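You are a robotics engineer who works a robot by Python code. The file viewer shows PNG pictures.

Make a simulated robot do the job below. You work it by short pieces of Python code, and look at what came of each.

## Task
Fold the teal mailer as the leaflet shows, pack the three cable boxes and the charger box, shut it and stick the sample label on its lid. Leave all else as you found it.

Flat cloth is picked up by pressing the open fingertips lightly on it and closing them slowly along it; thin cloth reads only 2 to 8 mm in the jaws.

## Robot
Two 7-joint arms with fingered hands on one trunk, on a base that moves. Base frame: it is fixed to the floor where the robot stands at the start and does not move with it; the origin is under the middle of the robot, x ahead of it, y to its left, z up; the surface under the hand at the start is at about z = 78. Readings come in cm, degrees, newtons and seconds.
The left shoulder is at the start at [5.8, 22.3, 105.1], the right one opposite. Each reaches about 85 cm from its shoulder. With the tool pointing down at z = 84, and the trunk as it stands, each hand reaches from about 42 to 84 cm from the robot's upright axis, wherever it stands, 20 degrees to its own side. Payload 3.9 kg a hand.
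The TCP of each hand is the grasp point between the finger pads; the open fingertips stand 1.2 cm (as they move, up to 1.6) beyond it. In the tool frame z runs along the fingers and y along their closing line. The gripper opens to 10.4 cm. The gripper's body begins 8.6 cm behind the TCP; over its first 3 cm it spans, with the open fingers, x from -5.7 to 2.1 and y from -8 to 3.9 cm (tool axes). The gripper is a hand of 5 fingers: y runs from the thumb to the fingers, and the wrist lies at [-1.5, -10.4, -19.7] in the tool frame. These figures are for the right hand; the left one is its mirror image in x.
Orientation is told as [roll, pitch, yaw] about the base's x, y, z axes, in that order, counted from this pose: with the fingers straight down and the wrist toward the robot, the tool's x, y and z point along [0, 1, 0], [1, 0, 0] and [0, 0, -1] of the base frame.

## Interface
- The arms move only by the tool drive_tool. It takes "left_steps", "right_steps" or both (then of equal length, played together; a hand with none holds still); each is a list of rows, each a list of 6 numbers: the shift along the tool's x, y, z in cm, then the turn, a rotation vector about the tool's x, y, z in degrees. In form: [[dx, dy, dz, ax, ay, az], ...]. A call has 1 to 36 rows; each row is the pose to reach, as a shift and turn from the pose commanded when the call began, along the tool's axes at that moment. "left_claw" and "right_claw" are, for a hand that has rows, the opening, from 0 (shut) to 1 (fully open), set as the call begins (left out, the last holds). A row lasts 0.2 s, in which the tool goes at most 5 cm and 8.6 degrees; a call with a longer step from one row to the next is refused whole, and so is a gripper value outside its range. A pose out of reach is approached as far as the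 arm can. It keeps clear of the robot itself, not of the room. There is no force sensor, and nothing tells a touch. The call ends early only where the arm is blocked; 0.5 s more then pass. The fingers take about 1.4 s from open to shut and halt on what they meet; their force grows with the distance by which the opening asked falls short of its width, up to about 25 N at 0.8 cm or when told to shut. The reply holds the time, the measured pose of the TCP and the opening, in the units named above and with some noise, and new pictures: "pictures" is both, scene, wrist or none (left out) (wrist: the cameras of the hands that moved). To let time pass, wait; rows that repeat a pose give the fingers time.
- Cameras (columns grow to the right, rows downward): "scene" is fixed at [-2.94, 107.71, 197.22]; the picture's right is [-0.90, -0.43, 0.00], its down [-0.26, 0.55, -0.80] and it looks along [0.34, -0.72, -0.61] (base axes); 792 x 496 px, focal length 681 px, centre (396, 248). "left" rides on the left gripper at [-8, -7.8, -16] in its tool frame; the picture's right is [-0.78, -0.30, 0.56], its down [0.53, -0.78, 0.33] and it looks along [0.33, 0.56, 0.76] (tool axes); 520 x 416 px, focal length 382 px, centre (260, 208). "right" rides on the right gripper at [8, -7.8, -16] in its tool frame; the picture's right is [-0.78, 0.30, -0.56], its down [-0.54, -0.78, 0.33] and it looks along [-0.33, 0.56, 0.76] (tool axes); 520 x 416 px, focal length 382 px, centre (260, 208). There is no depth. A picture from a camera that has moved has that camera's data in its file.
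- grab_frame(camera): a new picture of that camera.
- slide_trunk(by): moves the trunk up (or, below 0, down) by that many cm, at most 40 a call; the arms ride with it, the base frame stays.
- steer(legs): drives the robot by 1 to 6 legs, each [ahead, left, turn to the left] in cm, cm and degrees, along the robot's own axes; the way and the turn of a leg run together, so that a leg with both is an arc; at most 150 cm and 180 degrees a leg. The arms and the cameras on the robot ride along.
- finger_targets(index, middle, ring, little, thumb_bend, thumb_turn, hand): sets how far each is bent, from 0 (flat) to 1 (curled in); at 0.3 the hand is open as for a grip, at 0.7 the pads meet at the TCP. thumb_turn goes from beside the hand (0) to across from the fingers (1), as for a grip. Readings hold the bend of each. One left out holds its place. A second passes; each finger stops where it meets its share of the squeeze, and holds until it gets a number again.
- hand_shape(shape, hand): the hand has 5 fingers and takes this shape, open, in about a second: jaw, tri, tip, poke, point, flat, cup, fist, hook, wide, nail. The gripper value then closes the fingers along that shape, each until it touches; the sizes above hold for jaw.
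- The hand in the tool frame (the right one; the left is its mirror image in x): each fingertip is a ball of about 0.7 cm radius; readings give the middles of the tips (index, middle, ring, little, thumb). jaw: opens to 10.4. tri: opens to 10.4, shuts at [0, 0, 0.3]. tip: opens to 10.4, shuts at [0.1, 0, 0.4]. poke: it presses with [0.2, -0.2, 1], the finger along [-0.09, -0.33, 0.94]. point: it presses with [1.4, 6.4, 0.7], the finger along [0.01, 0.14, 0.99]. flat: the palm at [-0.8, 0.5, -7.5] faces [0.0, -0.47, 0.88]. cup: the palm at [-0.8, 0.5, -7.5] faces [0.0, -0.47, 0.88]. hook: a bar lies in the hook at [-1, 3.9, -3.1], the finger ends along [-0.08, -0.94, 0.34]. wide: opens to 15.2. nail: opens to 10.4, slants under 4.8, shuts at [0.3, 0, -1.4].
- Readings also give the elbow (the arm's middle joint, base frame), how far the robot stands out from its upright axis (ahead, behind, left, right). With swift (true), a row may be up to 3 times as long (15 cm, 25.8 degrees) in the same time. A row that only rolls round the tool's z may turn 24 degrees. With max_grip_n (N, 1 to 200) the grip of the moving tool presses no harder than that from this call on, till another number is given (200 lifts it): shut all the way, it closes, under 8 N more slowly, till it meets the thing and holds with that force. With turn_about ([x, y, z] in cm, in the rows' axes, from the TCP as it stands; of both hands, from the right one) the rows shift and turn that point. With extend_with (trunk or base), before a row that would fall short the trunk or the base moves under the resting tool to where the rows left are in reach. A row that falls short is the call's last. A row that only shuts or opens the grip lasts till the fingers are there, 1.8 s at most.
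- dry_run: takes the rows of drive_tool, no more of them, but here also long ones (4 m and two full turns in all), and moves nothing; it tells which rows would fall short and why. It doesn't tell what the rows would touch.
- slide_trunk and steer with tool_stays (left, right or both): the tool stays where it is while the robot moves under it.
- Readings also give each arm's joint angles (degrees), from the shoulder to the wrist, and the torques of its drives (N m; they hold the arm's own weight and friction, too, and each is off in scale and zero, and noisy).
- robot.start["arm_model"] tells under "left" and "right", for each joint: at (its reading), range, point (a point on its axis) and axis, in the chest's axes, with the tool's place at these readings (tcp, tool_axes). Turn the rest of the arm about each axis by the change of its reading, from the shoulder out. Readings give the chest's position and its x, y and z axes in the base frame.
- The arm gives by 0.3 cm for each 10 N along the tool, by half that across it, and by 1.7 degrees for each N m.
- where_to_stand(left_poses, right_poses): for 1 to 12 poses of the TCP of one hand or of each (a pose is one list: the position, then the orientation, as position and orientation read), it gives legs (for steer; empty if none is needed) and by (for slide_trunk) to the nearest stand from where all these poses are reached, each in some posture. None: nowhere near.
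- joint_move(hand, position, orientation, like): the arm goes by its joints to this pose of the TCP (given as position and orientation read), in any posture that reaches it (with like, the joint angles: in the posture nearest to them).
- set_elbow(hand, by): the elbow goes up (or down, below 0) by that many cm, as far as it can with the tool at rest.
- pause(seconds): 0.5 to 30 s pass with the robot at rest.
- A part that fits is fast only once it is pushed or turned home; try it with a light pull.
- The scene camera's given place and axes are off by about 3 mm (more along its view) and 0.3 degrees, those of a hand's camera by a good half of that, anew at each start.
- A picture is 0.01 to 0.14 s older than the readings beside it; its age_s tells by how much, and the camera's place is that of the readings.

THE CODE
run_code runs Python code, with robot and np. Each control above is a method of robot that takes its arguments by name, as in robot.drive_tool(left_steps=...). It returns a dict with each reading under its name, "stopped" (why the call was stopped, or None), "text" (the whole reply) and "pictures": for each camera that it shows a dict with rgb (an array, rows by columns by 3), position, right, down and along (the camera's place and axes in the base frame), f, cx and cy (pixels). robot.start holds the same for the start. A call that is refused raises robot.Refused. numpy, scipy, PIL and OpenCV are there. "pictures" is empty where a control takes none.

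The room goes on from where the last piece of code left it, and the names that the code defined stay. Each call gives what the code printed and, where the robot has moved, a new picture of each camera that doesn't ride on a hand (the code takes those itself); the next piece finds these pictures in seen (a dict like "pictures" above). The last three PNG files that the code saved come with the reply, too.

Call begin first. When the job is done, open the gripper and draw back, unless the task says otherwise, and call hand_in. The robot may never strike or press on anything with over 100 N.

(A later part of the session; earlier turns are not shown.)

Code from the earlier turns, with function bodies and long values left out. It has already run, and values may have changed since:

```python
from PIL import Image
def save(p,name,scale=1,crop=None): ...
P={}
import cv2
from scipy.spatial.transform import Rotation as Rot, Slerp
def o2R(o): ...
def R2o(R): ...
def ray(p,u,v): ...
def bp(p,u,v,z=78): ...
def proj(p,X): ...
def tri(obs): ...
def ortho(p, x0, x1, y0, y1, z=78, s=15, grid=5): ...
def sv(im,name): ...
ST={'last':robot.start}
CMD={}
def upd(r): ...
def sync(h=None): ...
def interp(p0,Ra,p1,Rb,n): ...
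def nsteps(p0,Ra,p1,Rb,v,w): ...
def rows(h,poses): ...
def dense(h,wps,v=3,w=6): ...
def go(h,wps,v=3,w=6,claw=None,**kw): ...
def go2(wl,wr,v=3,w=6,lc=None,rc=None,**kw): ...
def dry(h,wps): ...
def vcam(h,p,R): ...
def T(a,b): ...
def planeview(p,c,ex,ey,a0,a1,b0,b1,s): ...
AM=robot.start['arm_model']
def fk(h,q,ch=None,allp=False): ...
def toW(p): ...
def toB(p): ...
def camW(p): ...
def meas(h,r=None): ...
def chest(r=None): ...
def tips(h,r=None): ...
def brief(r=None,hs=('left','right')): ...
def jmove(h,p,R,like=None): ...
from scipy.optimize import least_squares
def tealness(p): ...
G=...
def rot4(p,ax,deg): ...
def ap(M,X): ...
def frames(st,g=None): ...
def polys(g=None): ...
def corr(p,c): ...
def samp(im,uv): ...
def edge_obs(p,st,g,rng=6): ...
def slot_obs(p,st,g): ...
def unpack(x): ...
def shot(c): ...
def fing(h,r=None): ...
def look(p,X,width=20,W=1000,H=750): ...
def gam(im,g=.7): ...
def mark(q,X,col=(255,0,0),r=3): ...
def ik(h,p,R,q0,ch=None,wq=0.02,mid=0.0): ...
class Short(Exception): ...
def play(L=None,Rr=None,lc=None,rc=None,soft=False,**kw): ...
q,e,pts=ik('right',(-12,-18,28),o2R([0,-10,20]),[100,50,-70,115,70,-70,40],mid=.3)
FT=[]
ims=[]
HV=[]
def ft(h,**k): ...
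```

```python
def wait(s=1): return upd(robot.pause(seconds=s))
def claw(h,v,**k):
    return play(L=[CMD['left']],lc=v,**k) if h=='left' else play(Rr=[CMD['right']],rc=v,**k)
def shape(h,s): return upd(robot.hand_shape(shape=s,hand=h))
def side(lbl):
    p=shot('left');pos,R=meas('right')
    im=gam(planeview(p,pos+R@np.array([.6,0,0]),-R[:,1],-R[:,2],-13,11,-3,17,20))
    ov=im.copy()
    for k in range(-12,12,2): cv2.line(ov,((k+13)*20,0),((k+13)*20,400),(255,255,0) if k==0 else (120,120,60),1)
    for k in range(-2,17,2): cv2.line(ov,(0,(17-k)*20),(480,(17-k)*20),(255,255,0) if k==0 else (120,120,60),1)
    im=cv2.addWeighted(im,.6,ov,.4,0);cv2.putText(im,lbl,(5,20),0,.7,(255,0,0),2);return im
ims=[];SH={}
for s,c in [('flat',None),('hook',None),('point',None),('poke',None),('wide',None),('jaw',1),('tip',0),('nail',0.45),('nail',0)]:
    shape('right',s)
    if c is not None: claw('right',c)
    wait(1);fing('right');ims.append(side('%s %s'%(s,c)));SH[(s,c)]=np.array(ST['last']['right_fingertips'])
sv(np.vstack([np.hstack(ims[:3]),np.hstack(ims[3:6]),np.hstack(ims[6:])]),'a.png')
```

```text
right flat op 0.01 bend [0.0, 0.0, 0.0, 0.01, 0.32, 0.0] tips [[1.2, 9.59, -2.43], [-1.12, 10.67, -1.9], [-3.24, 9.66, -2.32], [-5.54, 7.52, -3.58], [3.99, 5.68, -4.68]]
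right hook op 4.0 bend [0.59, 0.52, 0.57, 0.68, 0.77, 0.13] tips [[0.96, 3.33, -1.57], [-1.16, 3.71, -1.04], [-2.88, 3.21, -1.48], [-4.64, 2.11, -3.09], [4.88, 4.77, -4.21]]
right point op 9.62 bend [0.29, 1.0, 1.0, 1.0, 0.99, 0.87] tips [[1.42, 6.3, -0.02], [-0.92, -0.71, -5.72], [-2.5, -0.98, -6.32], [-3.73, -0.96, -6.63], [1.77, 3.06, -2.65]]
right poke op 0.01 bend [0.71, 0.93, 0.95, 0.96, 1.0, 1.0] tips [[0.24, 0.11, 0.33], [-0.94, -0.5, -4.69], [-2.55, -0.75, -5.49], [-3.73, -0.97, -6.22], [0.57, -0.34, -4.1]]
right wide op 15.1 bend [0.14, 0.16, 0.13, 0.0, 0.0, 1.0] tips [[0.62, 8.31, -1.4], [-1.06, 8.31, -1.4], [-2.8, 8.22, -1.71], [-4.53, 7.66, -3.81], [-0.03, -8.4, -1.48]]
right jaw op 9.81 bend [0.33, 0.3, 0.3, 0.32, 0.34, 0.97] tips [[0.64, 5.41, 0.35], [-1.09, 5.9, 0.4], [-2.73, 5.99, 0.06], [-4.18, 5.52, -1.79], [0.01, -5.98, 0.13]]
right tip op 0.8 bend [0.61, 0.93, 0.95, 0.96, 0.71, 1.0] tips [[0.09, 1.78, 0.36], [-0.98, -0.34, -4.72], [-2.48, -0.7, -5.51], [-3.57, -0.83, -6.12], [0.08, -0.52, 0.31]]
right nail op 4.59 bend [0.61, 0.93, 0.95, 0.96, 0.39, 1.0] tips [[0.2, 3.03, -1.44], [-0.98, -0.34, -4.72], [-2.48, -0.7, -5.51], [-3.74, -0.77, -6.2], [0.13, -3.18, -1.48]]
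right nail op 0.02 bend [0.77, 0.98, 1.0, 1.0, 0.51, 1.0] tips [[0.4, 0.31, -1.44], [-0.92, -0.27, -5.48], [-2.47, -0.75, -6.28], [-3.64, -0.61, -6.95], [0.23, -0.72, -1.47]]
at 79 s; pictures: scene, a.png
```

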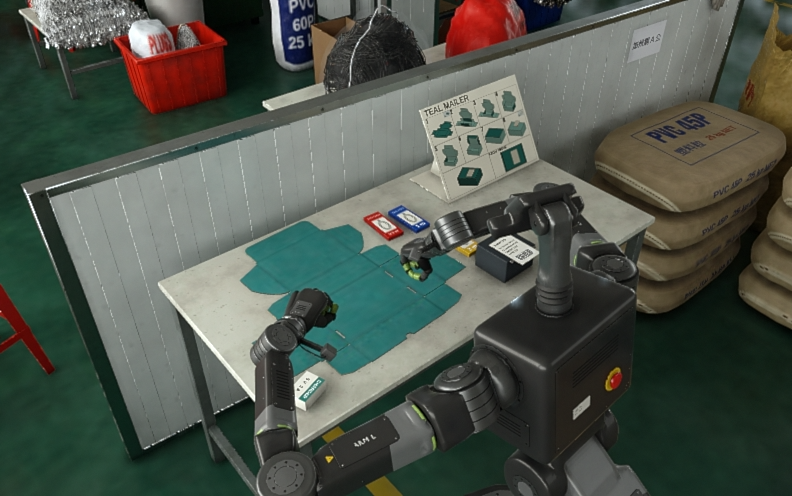

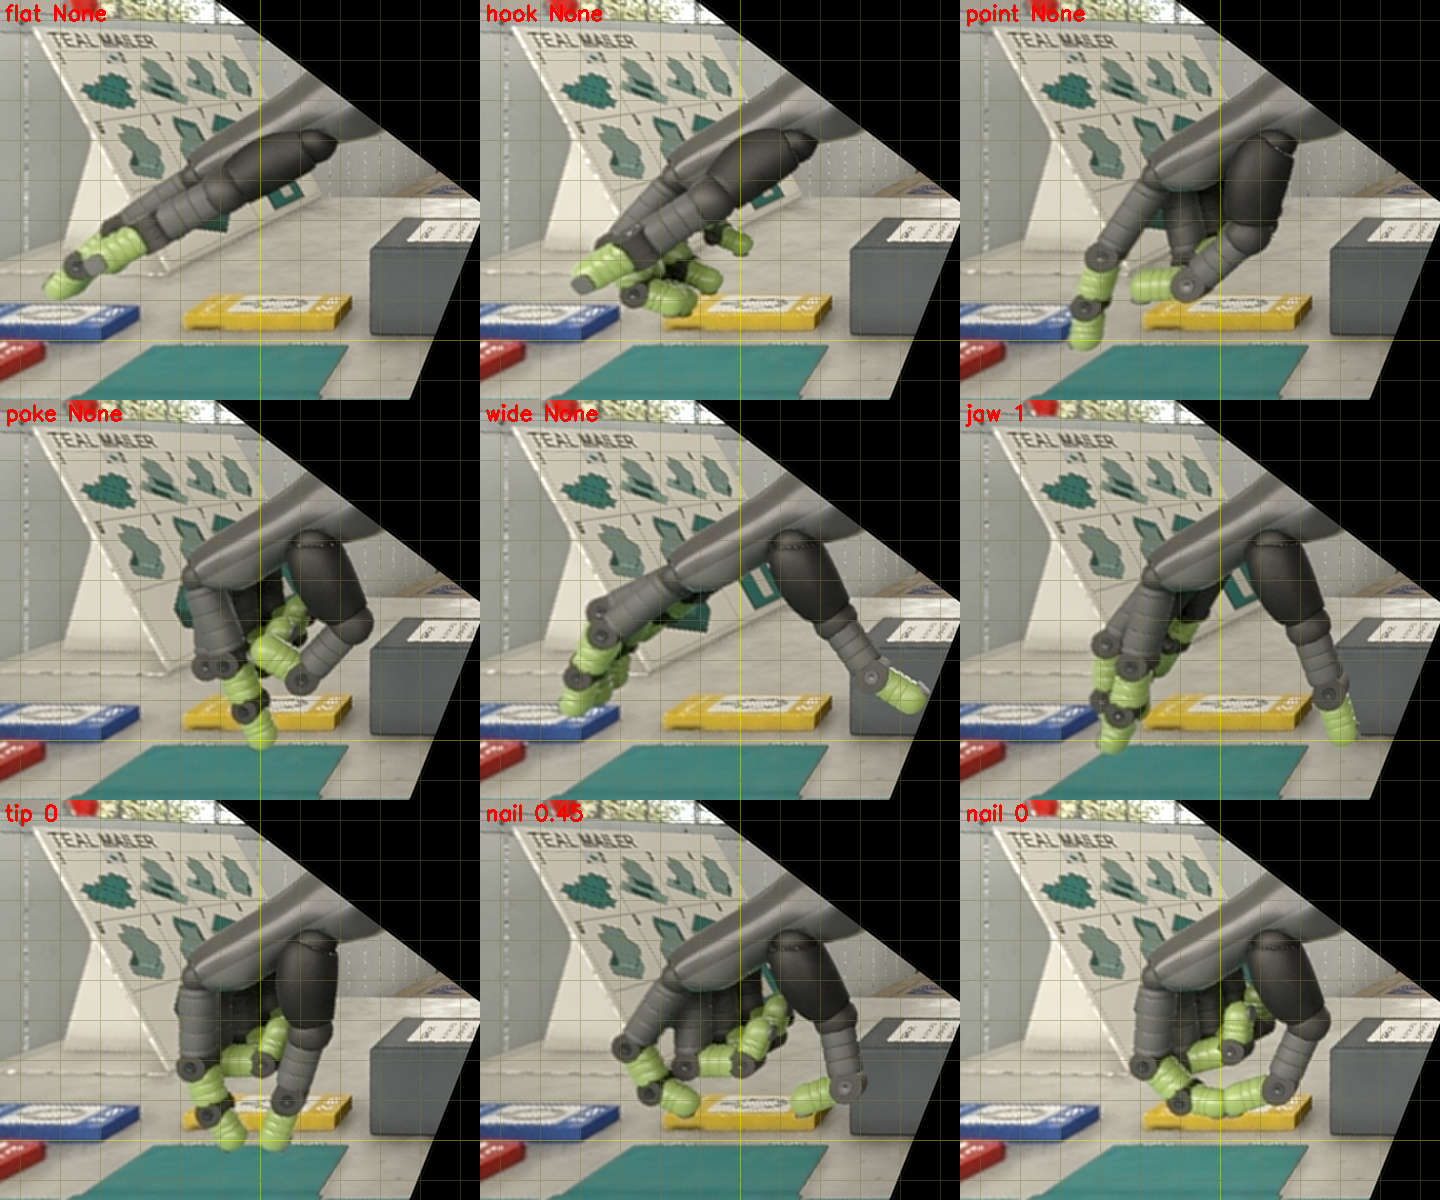

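```python
go2([((-4,10,12),o2R([0,-15,-50]))],[((-14,-10,14),o2R([0,0,0]))])
shape('left','poke');wait(1)
go('left',[((0,7,3),o2R([0,-10,-50]))]);brief();fing('left')
def force(h,r=None,r0=None):
    r=r or ST['last'];tp,TR,pts,axs=fk(h,r[h+'_joint angles'],chest(r),True)
    J=np.cross(axs,(tp-pts)/100.)
    t=np.array(r[h+'_joint torques'])-np.array(r0[h+'_joint torques'])
    w=np.array([1,1,1,1.5,4,4,4.])
    return -np.linalg.lstsq(J*w[:,None],t*w,rcond=None)[0]
r0=None
for z in [2.4,2.0,1.8,1.6,1.4,1.2,1.0]:
    r=go('left',[((0,7,z),None)]);r0=r0 or r
    print(z,meas('left')[0],tips('left')[0],r['left_fingertips'][0],force('left',r,r0),r['left_joint torques'])
    if force('left',r,r0)[2]>10: break
```

```text
t=85.1 
 l p=[-0.08  6.96  3.35] o=[  0.4  -9.9 -50.2] op=0.01 err=[-0.08 -0.04  0.35] aerr=0.4 j=[ 89  40 -86  93  78 -41   5] el=[-28  41  22]
 r p=[-14.15 -10.03  13.96] o=[-0.   0.1  0.1] op=0.02 err=[-0.15 -0.03 -0.04] aerr=0.1 j=[  99   37  -75  127   61 -100   83] el=[-27 -41  27]
left poke op 0.01 bend [0.71, 0.93, 0.95, 0.96, 1.0, 1.0] tips [[-0.25, 0.1, 0.32], [0.91, -0.44, -4.69], [2.48, -0.7, -5.48], [3.73, -0.87, -6.18], [-0.56, -0.3, -4.07]]
2.4 [0.07 6.94 2.48] [-0.02  6.66  2.18] [-0.25, 0.1, 0.32] [-0. -0. -0.] [15.7, 0.59, 7.79, 0.98, -0.15, 0.96, -0.08]
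2.0 [-0.02  6.89  2.13] [-0.11  6.62  1.83] [-0.25, 0.1, 0.32] [0.56 0.24 0.08] [15.3, 0.26, 8.07, 1.35, -0.13, 0.89, 0.0]
1.8 [0.06 6.97 2.03] [-0.03  6.69  1.73] [-0.25, 0.1, 0.32] [ 1.17 -0.8  -0.11] [14.73, 1.49, 7.99, 1.31, -0.1, 0.82, 0.01]
1.6 [0.12 6.99 1.75] [0.03 6.71 1.45] [-0.25, 0.1, 0.32] [ 1.62 -1.03 -0.86] [14.98, 1.84, 8.01, 1.41, 0.01, 0.91, -0.06]
1.4 [0.05 6.99 1.55] [-0.04  6.71  1.25] [-0.25, 0.1, 0.32] [ 1.58 -1.22 -1.14] [15.19, 1.88, 8.09, 1.43, -0.03, 0.92, -0.14]
1.2 [0.08 6.97 1.46] [-0.01  6.69  1.16] [-0.25, 0.1, 0.32] [ 2.   -1.21 -1.09] [15.23, 1.88, 7.66, 1.67, -0.02, 0.88, -0.05]
1.0 [0.08 6.96 1.42] [-0.01  6.68  1.12] [-0.25, 0.1, 0.32] [ 1.23 -0.53  2.13] [13.3, 1.44, 7.27, 1.04, -0.01, 0.55, -0.01]
at 90 s; pictures: scene
```

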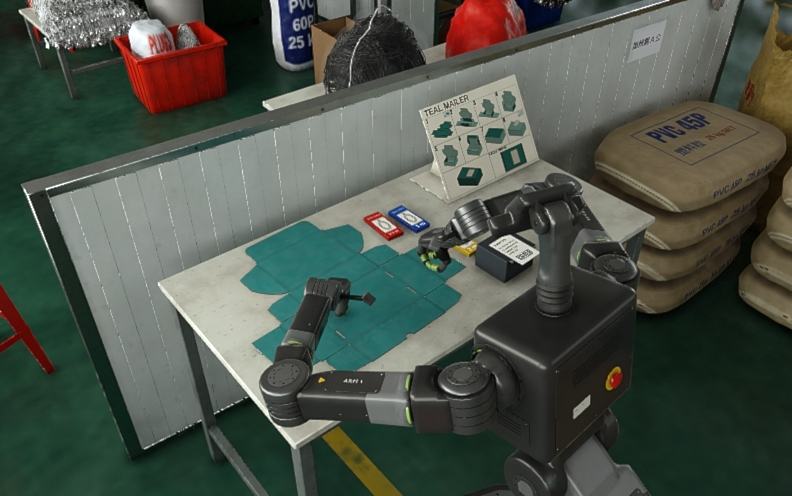

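```python
for z in [0.85,0.7]:
    r=go('left',[((0,7,z),None)])
    print(z,meas('left')[0],tips('left')[0],r['left_fingertips'][0],force('left',r,r0),r['left_joint torques'])
r=wait(1);print(meas('left')[0],tips('left')[0],r['left_fingertips'][0],force('left',r,r0))
claw('right',.45);wait(1);fing('right')
for pp in [(-14,-4,0.8),(-15,-4,6)]:
  for o in [[0,0,0],[0,-10,0],[0,0,25]]:
    q,e,pts=ik('right',pp,o2R(o),ST['last']['right_joint angles'],mid=.1);print(pp,o,np.round(q),round(e,2),pts[3])
```

```text
0.85 [0.16 6.95 1.39] [0.04 6.85 1.08] [-0.16, -0.06, 0.3] [ 1.35 -1.32  4.32] [12.46, 1.71, 5.86, 0.73, -0.12, 0.09, -0.1]
0.7 [0.17 6.94 1.39] [0.05 6.84 1.08] [-0.16, -0.06, 0.3] [-0.6  -0.35  7.7 ] [11.17, 1.09, 5.17, 0.21, -0.37, -0.13, -0.25]
[0.17 6.94 1.39] [0.05 6.84 1.08] [-0.16, -0.06, 0.3] [ 0.98 -1.34  6.1 ]
right nail op 4.68 bend [0.6, 0.93, 0.95, 0.96, 0.39, 1.0] tips [[0.17, 3.09, -1.35], [-0.89, -0.24, -4.66], [-2.44, -0.67, -5.5], [-3.6, -0.79, -6.23], [0.01, -3.1, -1.53]]
(-14, -4, 0.8) [0, 0, 0] [ 84.  27. -87. 121.  39. -95.  90.] 0.0 [-24.74 -35.77  19.12]
(-14, -4, 0.8) [0, -10, 0] [  74.   27.  -83.  126.   21. -101.   87.] 0.0 [-26.42 -35.48  14.21]
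(-14, -4, 0.8) [0, 0, 25] [ 78.  35. -80. 122.  42. -79.  61.] 0.0 [-27.41 -39.54  17.21]
(-15, -4, 6) [0, 0, 0] [ 97.  27. -90. 124.  50. -95.  95.] 0.0 [-23.71 -35.75  25.5 ]
(-15, -4, 6) [0, -10, 0] [  90.   26.  -88.  130.   35. -102.   96.] 0.0 [-23.91 -35.38  22.16]
(-15, -4, 6) [0, 0, 25] [ 89.  35. -81. 125.  51. -81.  65.] 0.0 [-26.2  -39.76  22.08]
at 95 s; pictures: scene
```

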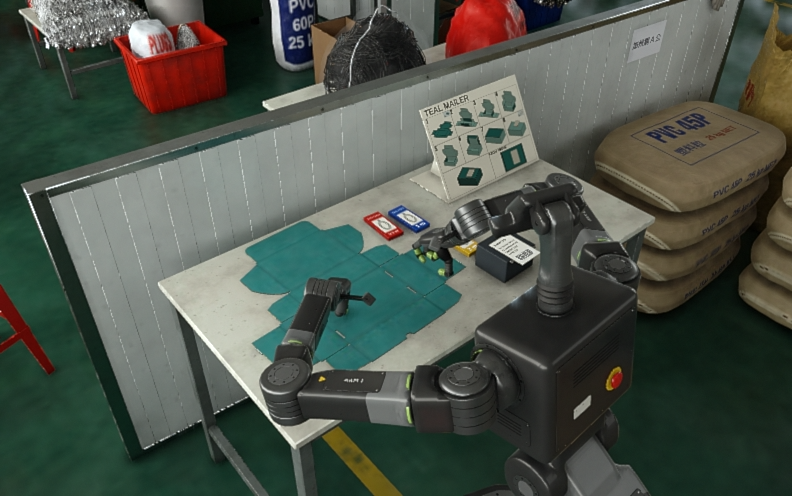

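```python
ft('right',index=0,middle=0,ring=0,little=0);wait(2);fing('right')
```

```text
right fingers op 10.78 bend [0.05, 0.23, 0.27, 0.38, 0.39, 1.0] tips [[1.14, 9.02, -2.04], [-0.97, 7.2, -0.71], [-2.95, 6.55, -1.15], [-4.68, 5.25, -2.7], [0.01, -3.1, -1.53]]
at 98 s; pictures: scene
```

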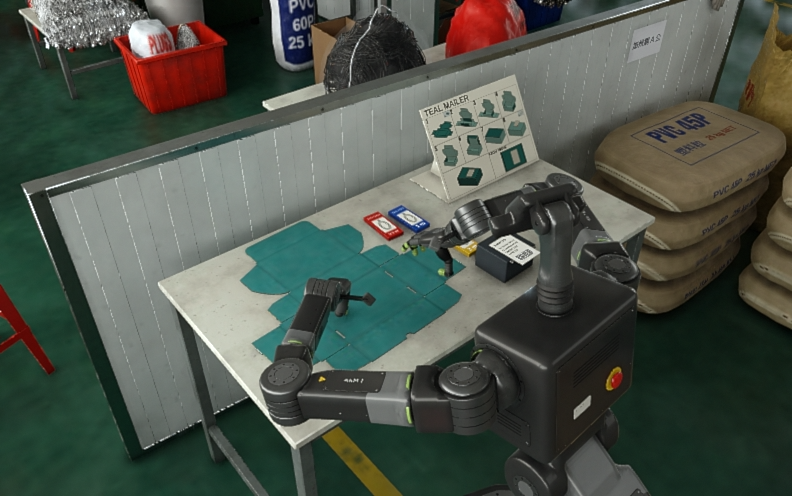

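```python
def settle(h,n=8):
    b=np.array(ST['last'][h+'_fingertips'])
    for i in range(n):
        wait(.8);c=np.array(ST['last'][h+'_fingertips'])
        if np.abs(c-b).max()<.12: break
        b=c
def at(loc,X,R): return (np.array(X,float)-R@np.array(loc,float),R)
def tl(h,i): return np.array(ST['last'][h+'_fingertips'][i])
settle('right');fing('right')
TH=tl('right',4);RN=o2R([0,-4,0])
go('right',[at(TH,(-18.6,-7,6),RN),at(TH,(-18.6,-7,2),RN)],v=2);brief();r0=None
for z in [1.6,1.3,1.1,.9,.7,.55]:
    r=go('right',[at(TH,(-18.6,-7,z),RN)]);r0=r0 or r
    print(z,tips('right')[4],tips('right')[:4,2],r['right_fingertips'][4],force('right',r,r0))
    if force('right',r,r0)[2]>5: break
save(shot('right'),'a.png',2);save(shot('left'),'b.png',2)
```

```text
right fingers op 11.31 bend [0.0, 0.0, 0.0, 0.0, 0.39, 1.0] tips [[1.13, 9.56, -2.44], [-1.26, 10.69, -1.96], [-3.31, 9.76, -2.39], [-5.34, 7.56, -3.76], [0.01, -3.1, -1.53]]
t=104.1 
 l p=[0.16 6.93 1.29] o=[  0.3 -10.2 -50.1] op=0.01 err=[ 0.16 -0.07  0.59] aerr=0.4 j=[ 88  39 -87  92  77 -38   4] el=[-28  41  21]
 r p=[-15.42  -7.08   0.64] o=[ 0.2 -3.7  0.1] op=11.32 err=[-0.02 -0.07 -0.05] aerr=0.4 j=[ 84  33 -90 129  34 -95  93] el=[-27 -39  19]
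1.6 [-18.74  -7.1    1.48] [3.23 3.09 3.16 4.41] [0.01, -3.1, -1.53] [-0. -0. -0.]
1.3 [-18.55  -6.93   1.19] [2.94 2.63 2.87 4.12] [0.01, -3.1, -1.53] [-0.75 -0.65  1.13]
1.1 [-18.5   -6.93   1.02] [2.77 2.47 2.69 3.94] [0.01, -3.1, -1.53] [ 0.27 -0.07  0.07]
0.9 [-18.59  -6.99   0.83] [2.58 2.28 2.5  3.75] [0.01, -3.1, -1.53] [-0.83  0.02  1.59]
0.7 [-18.63  -6.99   0.8 ] [2.55 2.25 2.47 3.72] [0.01, -3.1, -1.53] [-0.98  0.04  4.24]
0.55 [-18.6   -6.96   0.81] [2.49 2.18 2.41 3.68] [0.01, -3.1, -1.53] [-2.42 -0.35  6.41]
at 108 s; pictures: scene, a.png, b.png
```

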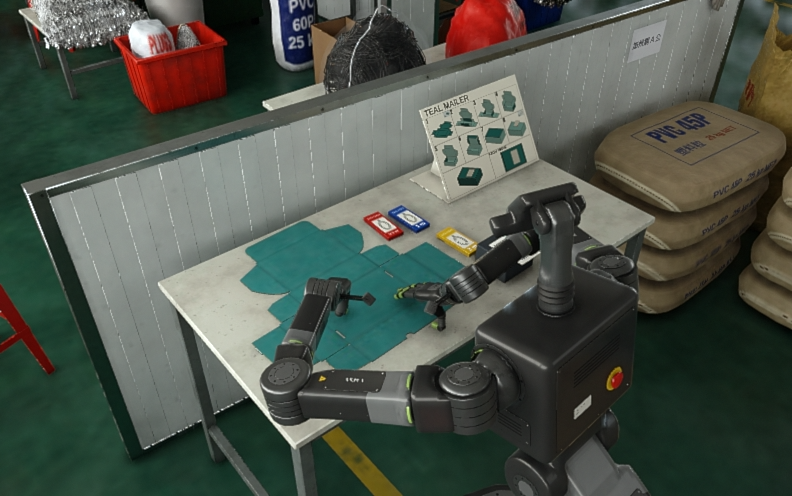

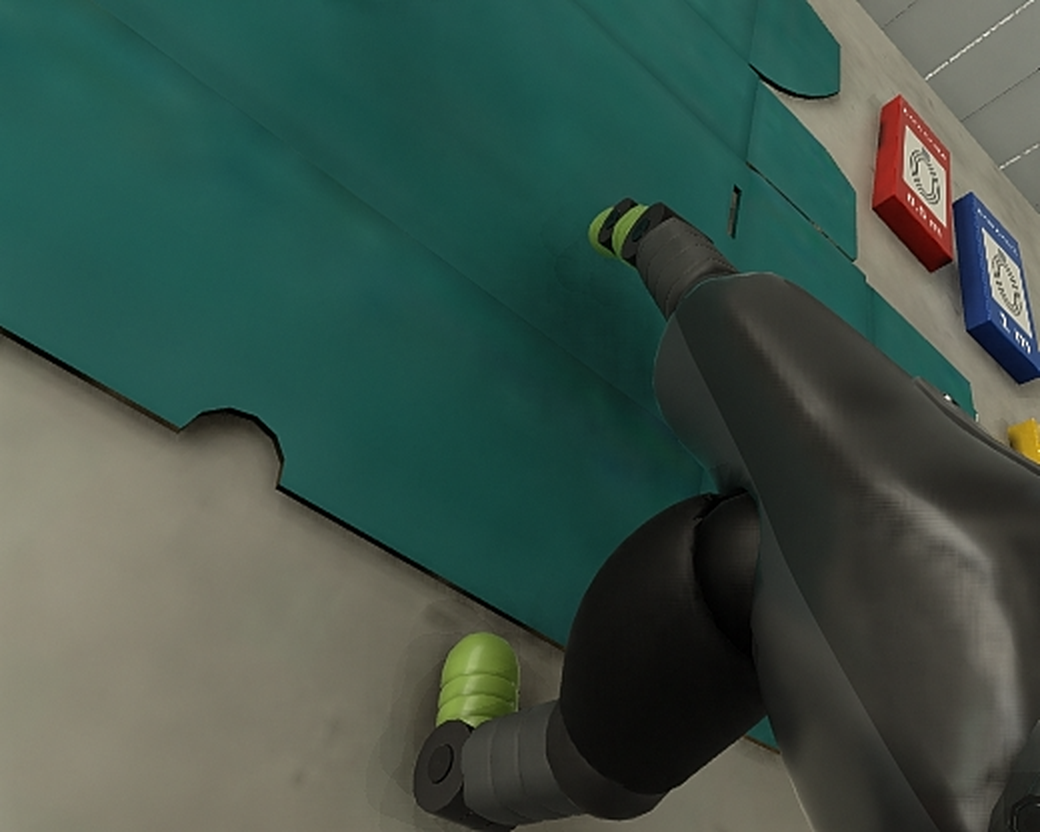

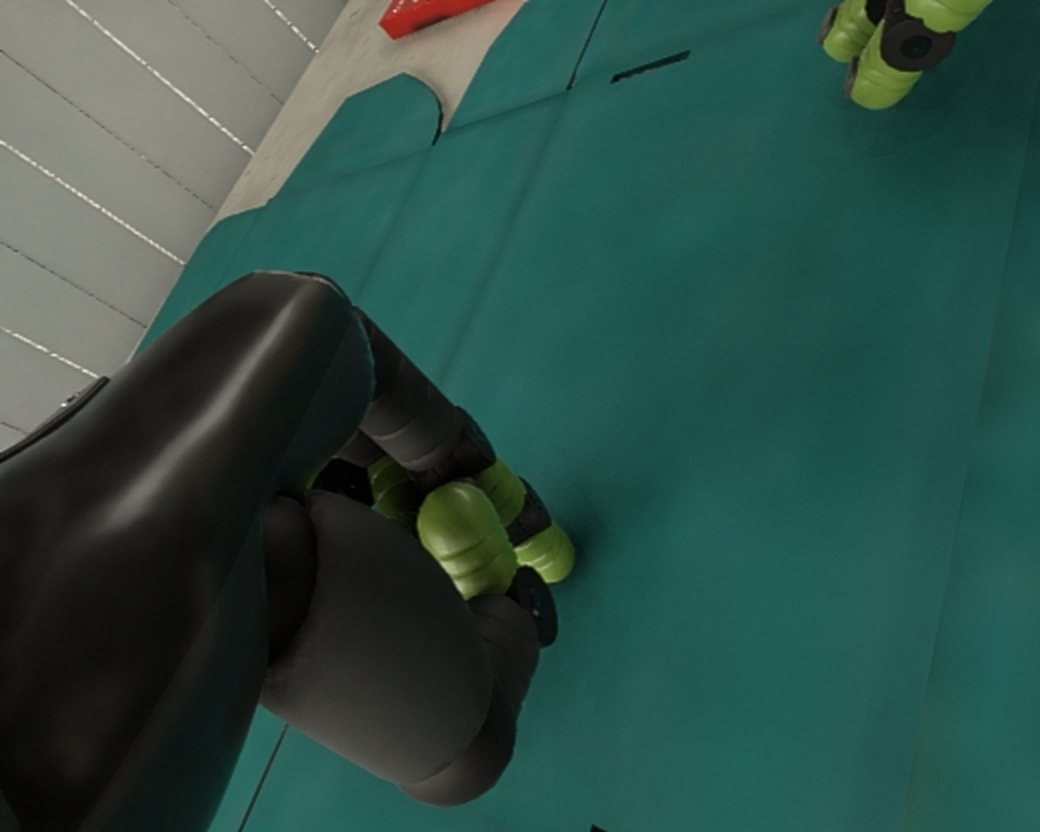

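```python
ims=[]
for x in [-17.8,-17.4,-17.1,-16.8,-16.5]:
    r=go('right',[at(TH,(x,-7,.68),RN)],v=.4)
    print(x,tips('right')[4],r['right_fingertips'][4],force('right',r,r0),tips('left')[0])
    p=shot('right');ims.append(np.array(Image.fromarray(p['rgb'][230:400,140:310]).resize((425,425),Image.LANCZOS)))
    if force('right',r,r0)[0]<-6: break
while len(ims)<6: ims.append(ims[0]*0)
sv(np.vstack([np.hstack(ims[:3]),np.hstack(ims[3:])]),'a.png')
```

```text
-17.8 [-17.9   -6.95   0.82] [0.01, -3.1, -1.53] [-3.21 -0.03  5.5 ] [-0.22  6.89  1.08]
-17.4 [-17.53  -7.05   0.83] [0.01, -3.1, -1.53] [-3.87 -0.71  5.29] [-0.72  7.28  1.08]
-17.1 [-17.13  -6.96   0.71] [0.14, -3.11, -1.44] [-4.   -0.53  5.1 ] [-0.87  7.5   1.01]
-16.8 [-16.93  -6.96   0.8 ] [0.04, -3.14, -1.5] [-4.25 -1.08  5.13] [-0.76  7.35  1.14]
-16.5 [-16.7   -7.01   0.92] [0.04, -3.14, -1.5] [-5.41 -1.21  5.17] [-0.62  7.16  1.12]
at 112 s; pictures: scene, a.png
```

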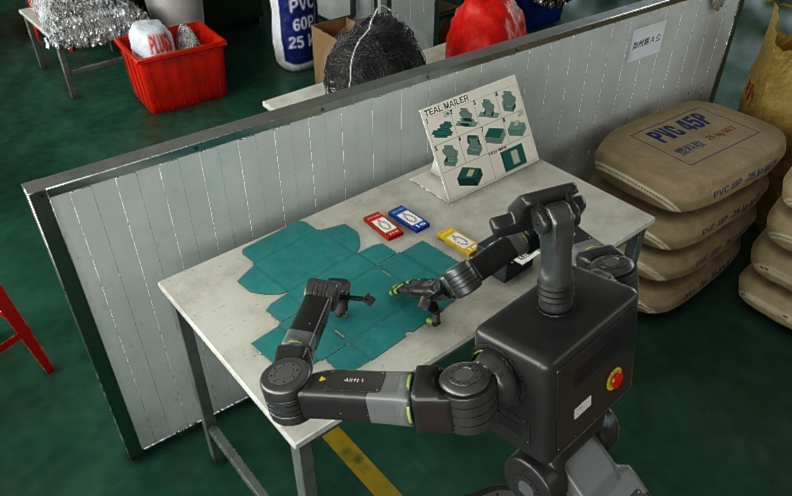

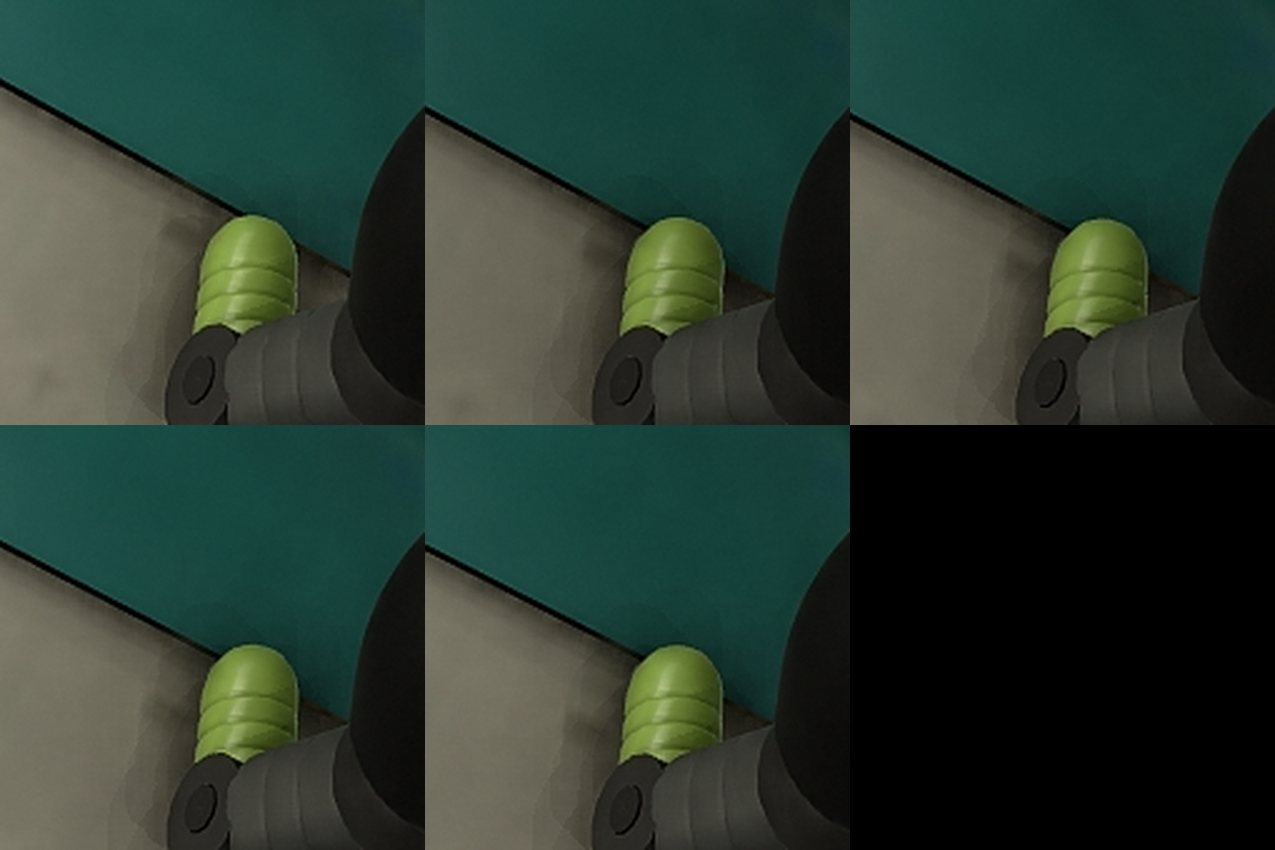

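```python
r=go('right',[at(TH,(-16.4,-7,1.4),RN),at(TH,(-16.2,-7,2.4),RN)],v=.35);brief();fing('left')
def overlay(p,st,col=(255,255,0),sc=2,keys=None):
    im=np.array(Image.fromarray(np.asarray(p['rgb']).astype(np.uint8)).resize((int(p['rgb'].shape[1]*sc),int(p['rgb'].shape[0]*sc)),Image.LANCZOS))
    im=gam(im,.8);M=frames(st);D=polys()
    for k in keys or D:
        X=ap(M[k],D[k])
        for a,b in zip(X,np.roll(X,-1,0)):
            da,db=(a-p['position'])@p['along'],(b-p['position'])@p['along']
            if da<1 and db<1: continue
            if da<1: a=a+(b-a)*(1-da)/(db-da)
            if db<1: b=b+(a-b)*(1-db)/(da-db)
            u,v=proj(p,[a,b])*sc;cv2.line(im,(int(u[0]),int(u[1])),(int(v[0]),int(v[1])),col,1,cv2.LINE_AA)
    return im
BS=dict(x=0,y=-.39,yaw=.43,z=.3)
sv(overlay(shot('right'),BS),'a.png');sv(overlay(shot('left'),BS),'b.png')
```

```text
t=113.8 
 l p=[0.19 7.04 1.27] o=[  0.4 -10.2 -50. ] op=0.01 err=[0.19 0.04 0.57] aerr=0.4 j=[ 87  39 -87  92  77 -38   4] el=[-28  41  22]
 r p=[-12.94  -7.03   1.09] o=[ 0.1 -3.7 -0. ] op=11.32 err=[ 0.07 -0.02  0.  ] aerr=0.3 j=[ 85  33 -89 124  36 -92  90] el=[-26 -39  20]
left poke op 0.01 bend [0.74, 0.93, 0.95, 0.96, 1.0, 1.0] tips [[-0.3, -0.62, 0.02], [0.85, -0.31, -4.66], [2.48, -0.7, -5.48], [3.73, -0.87, -6.18], [-0.58, -0.37, -4.13]]
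at 114 s; pictures: scene, a.png, b.png
```

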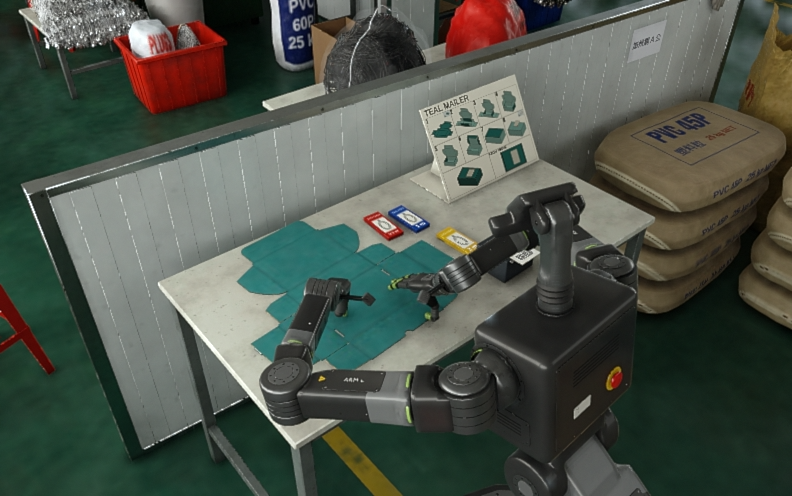

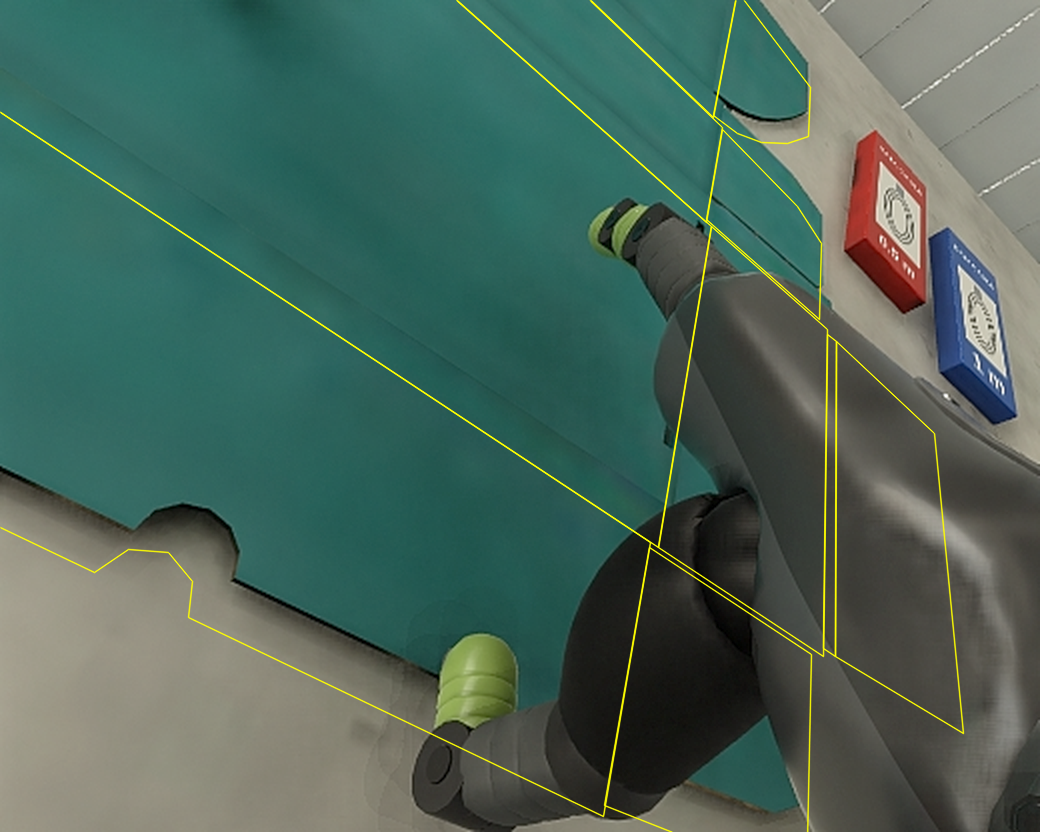

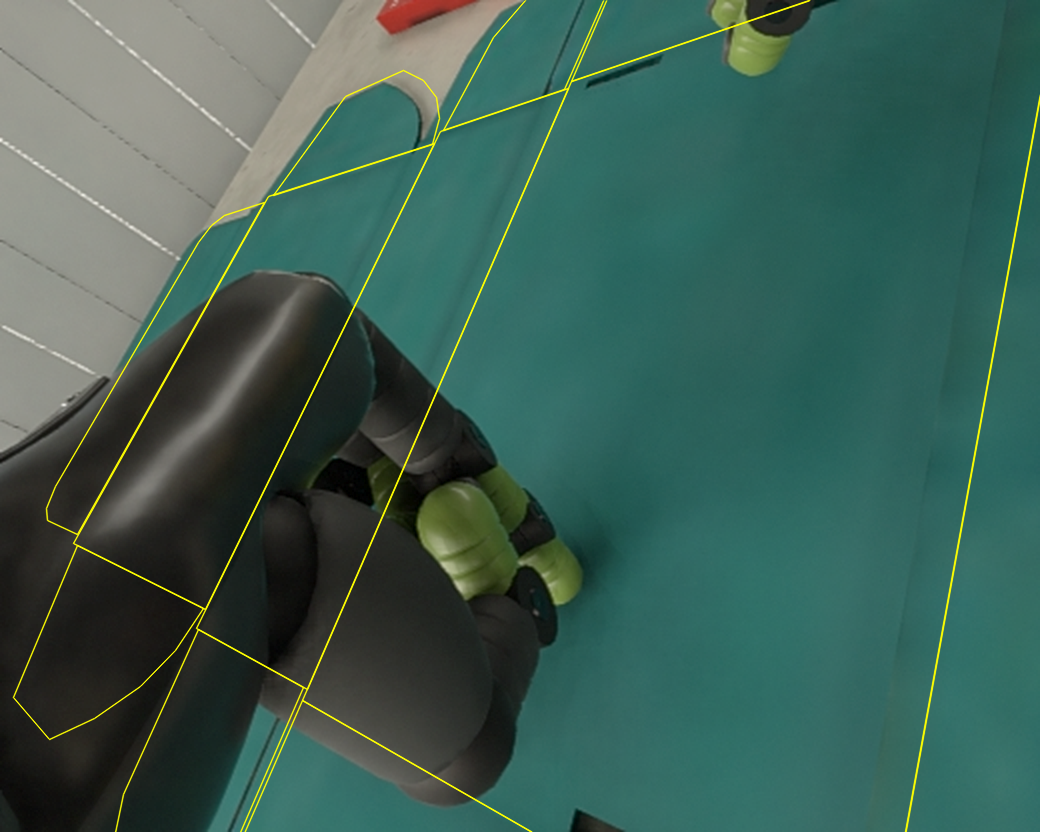

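```python
def fit(views,st,keys,rngs=(14,8,4),sig=None,slots=True):
    st=dict(st)
    for rg in rngs:
        OB=[(p,edge_obs(p,st,G,rg if p['f']<500 else max(3,rg//2)),slot_obs(p,st,G) if slots else []) for p in views]
        D=polys();x0=np.array([st.get(k,0) for k in keys],float)
        def res(x):
            s=dict(st);s.update(zip(keys,x));M=frames(s);r=[]
            for q,eo,so in OB:
                if eo:
                    X=np.array([ap(M[k],D[k][e]+(D[k][(e+1)%len(D[k])]-D[k][e])*f) for k,e,f,u,nn in eo])
                    r+=list(((proj(q,X)-np.array([o[3] for o in eo]))*np.array([o[4] for o in eo])).sum(1))
                for sx,sy,u in so: r+=list(3*(proj(q,ap(M['base'],[sx*4.5,sy*G['sy'],0]))-u))
            return np.r_[r,(x-x0)*.05]
        o=least_squares(res,x0,loss='soft_l1');st.update(zip(keys,[round(float(v),2) for v in o.x]))
    print([(len(e),len(s)) for _,e,s in OB],'med %.2f'%np.median(np.abs(o.fun)),st)
    return st
V=[P['right'],P['left'],shot('scene')]
BS=fit(V,dict(x=.5,y=-.39,yaw=4,z=.3,F=3),['x','y','yaw','F'])
sv(overlay(P['right'],BS),'a.png')
```

```text
[(29, 0), (40, 0), (157, 2)] med 0.26 {'x': 1.27, 'y': -0.74, 'yaw': 2.07, 'z': 0.3, 'F': -1.89}
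at 114 s; pictures: a.png
```

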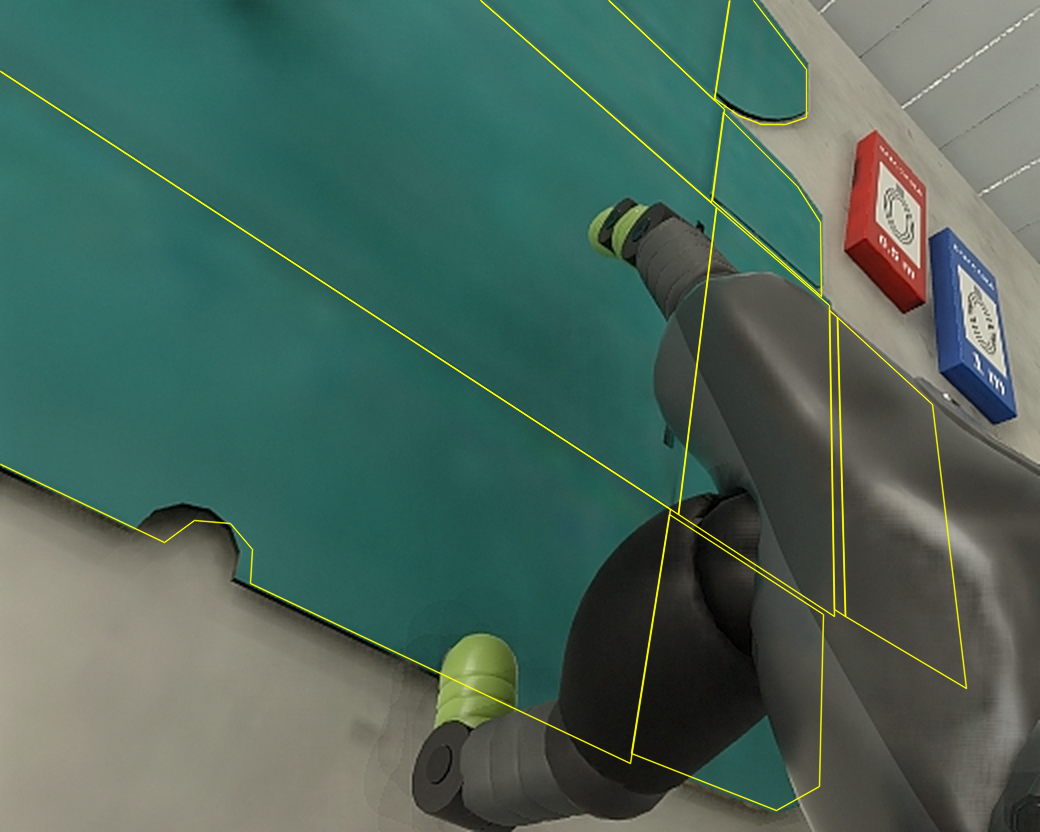

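```python
print(force('left',ST['last'],dict(r0,**{'left_joint torques':[15.19, 1.88, 8.09, 1.43, -0.03, 0.92, -0.14]})))
go2([((0,7,8),None),((-8,14,16),o2R([0,-30,-62]))],[at(TH,(-17,-7,6),RN),at(TH,(-19,-4,14),o2R([0,0,0]))]);shape('left','fist')
go('left',[((-6,6,17),o2R([0,-38,-85]))]);brief()
p=shot('left');X=tips('right')[4];print(p['position'],X,proj(p,X))
q=look(p,X,8);q['rgb']=gam(q['rgb']);mark(q,X);sv(q['rgb'],'a.png');save(p,'b.png',2)
```

```text
[0.39 0.87 6.49]
t=119.1 
 l p=[-5.86  6.07 17.12] o=[  0.4 -38.1 -85.1] op=9.61 err=[0.14 0.07 0.12] aerr=0.4 j=[ 79  45 -60  90 134 -54 -59] el=[-30  44  19]
 r p=[-15.8   -4.07  12.48] o=[-0.3  0.  -0.1] op=11.32 err=[ 0.1  -0.06  0.01] aerr=0.3 j=[ 100   26  -80  125   59 -102   93] el=[-24 -35  28]
[-15.37  20.98  25.33] [-18.84  -3.86  13.96] [493.86 134.28]
at 119 s; pictures: scene, a.png, b.png
```

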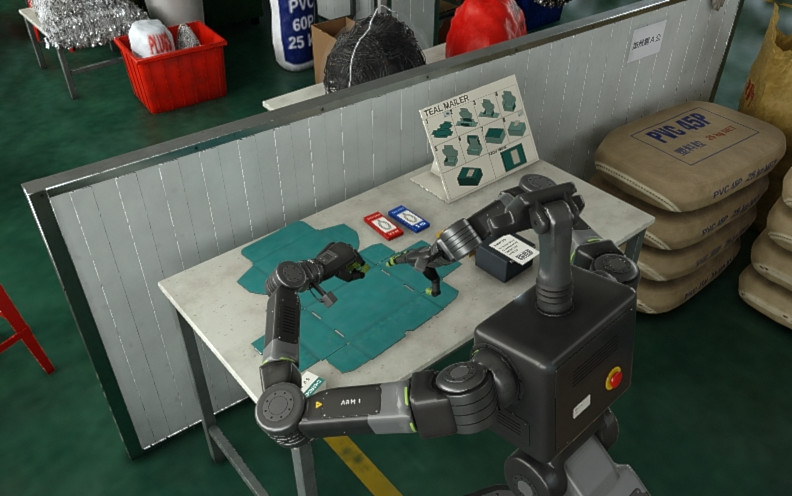

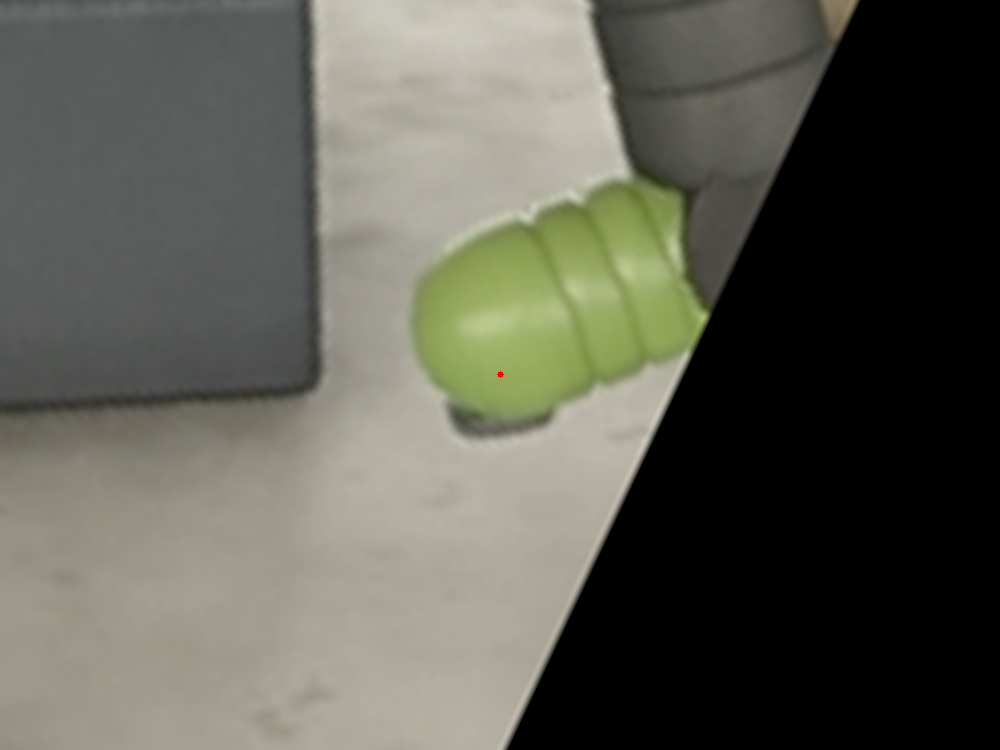

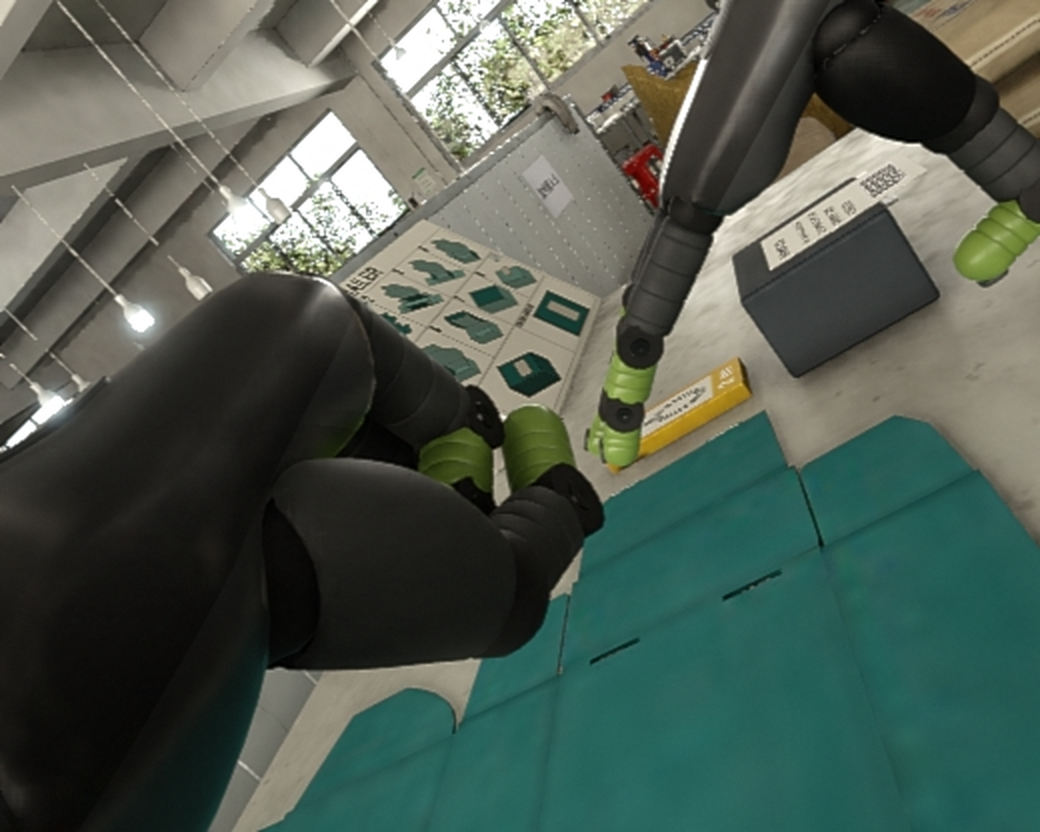

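```python
MCP=np.array([[0.8,3.6,-8.2],[-1.1,4.0,-8.4],[-2.8,3.4,-8.6],[-4.3,2.4,-9.2]]);CMC=np.array([0.5,-2.5,-9.7])
def chain(base,tip,Ls,side):
    d=tip-base;D=np.linalg.norm(d);u=d/D
    w=side-u*(side@u);w/=np.linalg.norm(w)
    best=None
    for b in np.linspace(0,2.0,81):
        an=np.array([0,-b,-1.7*b]);v=np.c_[np.cos(an),np.sin(an)]*np.array(Ls)[:,None];e=abs(np.linalg.norm(v.sum(0))-D)
        if best is None or e<best[0]: best=(e,v)
    v=best[1];pts=np.vstack([[0,0],np.cumsum(v,0)]);a=np.arctan2(pts[-1,1],pts[-1,0]);c,s=np.cos(-a),np.sin(-a)
    pts=pts@np.array([[c,s],[-s,c]]);pts*=D/pts[-1,0]
    return base+pts[:,:1]*u+pts[:,1:]*w
def seg(a,b,r0,r1,n): return [np.r_[np.array(a)+(np.array(b)-np.array(a))*t,r0+(r1-r0)*t] for t in np.linspace(0,1,n)]
def handsph(h,tp):
    tp=np.array(tp,float).copy();m=-1 if h=='left' else 1;tp[:,0]*=m;S=[];N=[]
    def add(n,l): S.extend(l);N.extend([n]*len(l))
    for i,n in enumerate(['index','middle','ring','little']):
        J=chain(MCP[i],tp[i],[4.6,2.6,1.9] if i<3 else [3.9,2.1,1.8],np.array([0,1,.45]))
        add(n,seg(J[0],J[1],1.0,.85,5)+seg(J[1],J[2],.85,.8,3));add(n+'tip',seg(J[2],J[3],.78,.7,3))
        add('palm',seg(MCP[i],[MCP[i][0]*.8,-3.5,-12.3],1.2,1.6,6))
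    J=chain(CMC,tp[4],[4.6,3.5,2.6],np.array([.2,-1,-.2]))
    add('thumb',seg(J[0],J[1],1.6,1.2,4)+seg(J[1],J[2],1.0,.9,4));add('thumbtip',seg(J[2],J[3],.85,.75,3))
    add('wrist',seg([-1.5,-5.2,-13.2],[-1.5,-10.4,-19.7],2.8,4.0,4));add('cam',seg([0,-8.5,-17],[7,-8.3,-16.7],1,1,4)+[np.array([8.3,-8.4,-16.8,2.4])])
    S=np.array(S);S[:,0]*=m;return S,N
def body(h,pose,tp=None,q=None):
    tp=ST['last'][h+'_fingertips'] if tp is None else tp
    S,N=handsph(h,tp);p,R=pose;S=S.copy();S[:,:3]=p+S[:,:3]@R.T;N=list(N)
    if q is not None:
        pts=fk(h,q,None,True)[2];f=seg(pts[3],pts[5],5,3.8,7);S=np.vstack([S,f]);N+=['forearm']*7
    return S,N
def clear2(A,B):
    d=np.linalg.norm(A[0][:,None,:3]-B[0][None,:,:3],axis=2)-A[0][:,None,3]-B[0][None,:,3]
    i,j=np.unravel_index(d.argmin(),d.shape);return round(float(d[i,j]),1),A[1][i],B[1][j]
def polydist(V,X):
    V=V[:,:2];Xp=X[:,:2];a=V;b=np.roll(V,-1,0);ab=b-a
    t=np.clip(((Xp[:,None]-a)*ab).sum(2)/(ab*ab).sum(1),0,1);d=np.linalg.norm(Xp[:,None]-(a+t[...,None]*ab),axis=2).min(1)
    cr=((a[:,1]>Xp[:,1:2])!=(b[:,1]>Xp[:,1:2]))&(Xp[:,:1]<a[:,0]+ab[:,0]*(Xp[:,1:2]-a[:,1])/np.where(ab[:,1]==0,1e-9,ab[:,1]))
    d[cr.sum(1)%2==1]=0;return np.hypot(d,X[:,2])
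def clearp(A,st,th=1.0):
    M=frames(st);D=polys();out=[]
    for k in D:
        X=ap(np.linalg.inv(M[k]),A[0][:,:3]);d=polydist(D[k],X)-A[0][:,3]
        for n in set(np.array(A[1])[d<th]):
            idx=np.where(np.array(A[1])==n)[0];i=idx[d[idx].argmin()];out.append('%s/%s:%.1f%s'%(k,n,d[i],'+' if X[i,2]>0 else '-'))
    return ' '.join(out)
def drawb(im,p,A,sc=2,col=(255,80,80)):
    for s in A[0]:
        d=(s[:3]-p['position'])@p['along']
        if d>3: u=proj(p,s[:3])*sc;cv2.circle(im,(int(u[0]),int(u[1])),int(s[3]*p['f']/d*sc),col,1)
    return im
def now(h): return body(h,meas(h),q=ST['last'][h+'_joint angles'])
S=shot('scene');im=overlay(S,BS,sc=3);drawb(im,S,now('left'),3);drawb(im,S,now('right'),3,(80,160,255));sv(im[500:1400,600:1900],'a.png')
print(clear2(now('left'),now('right')))
```

```text
(7.4, 'thumbtip', 'index')
at 119 s; pictures: a.png
```

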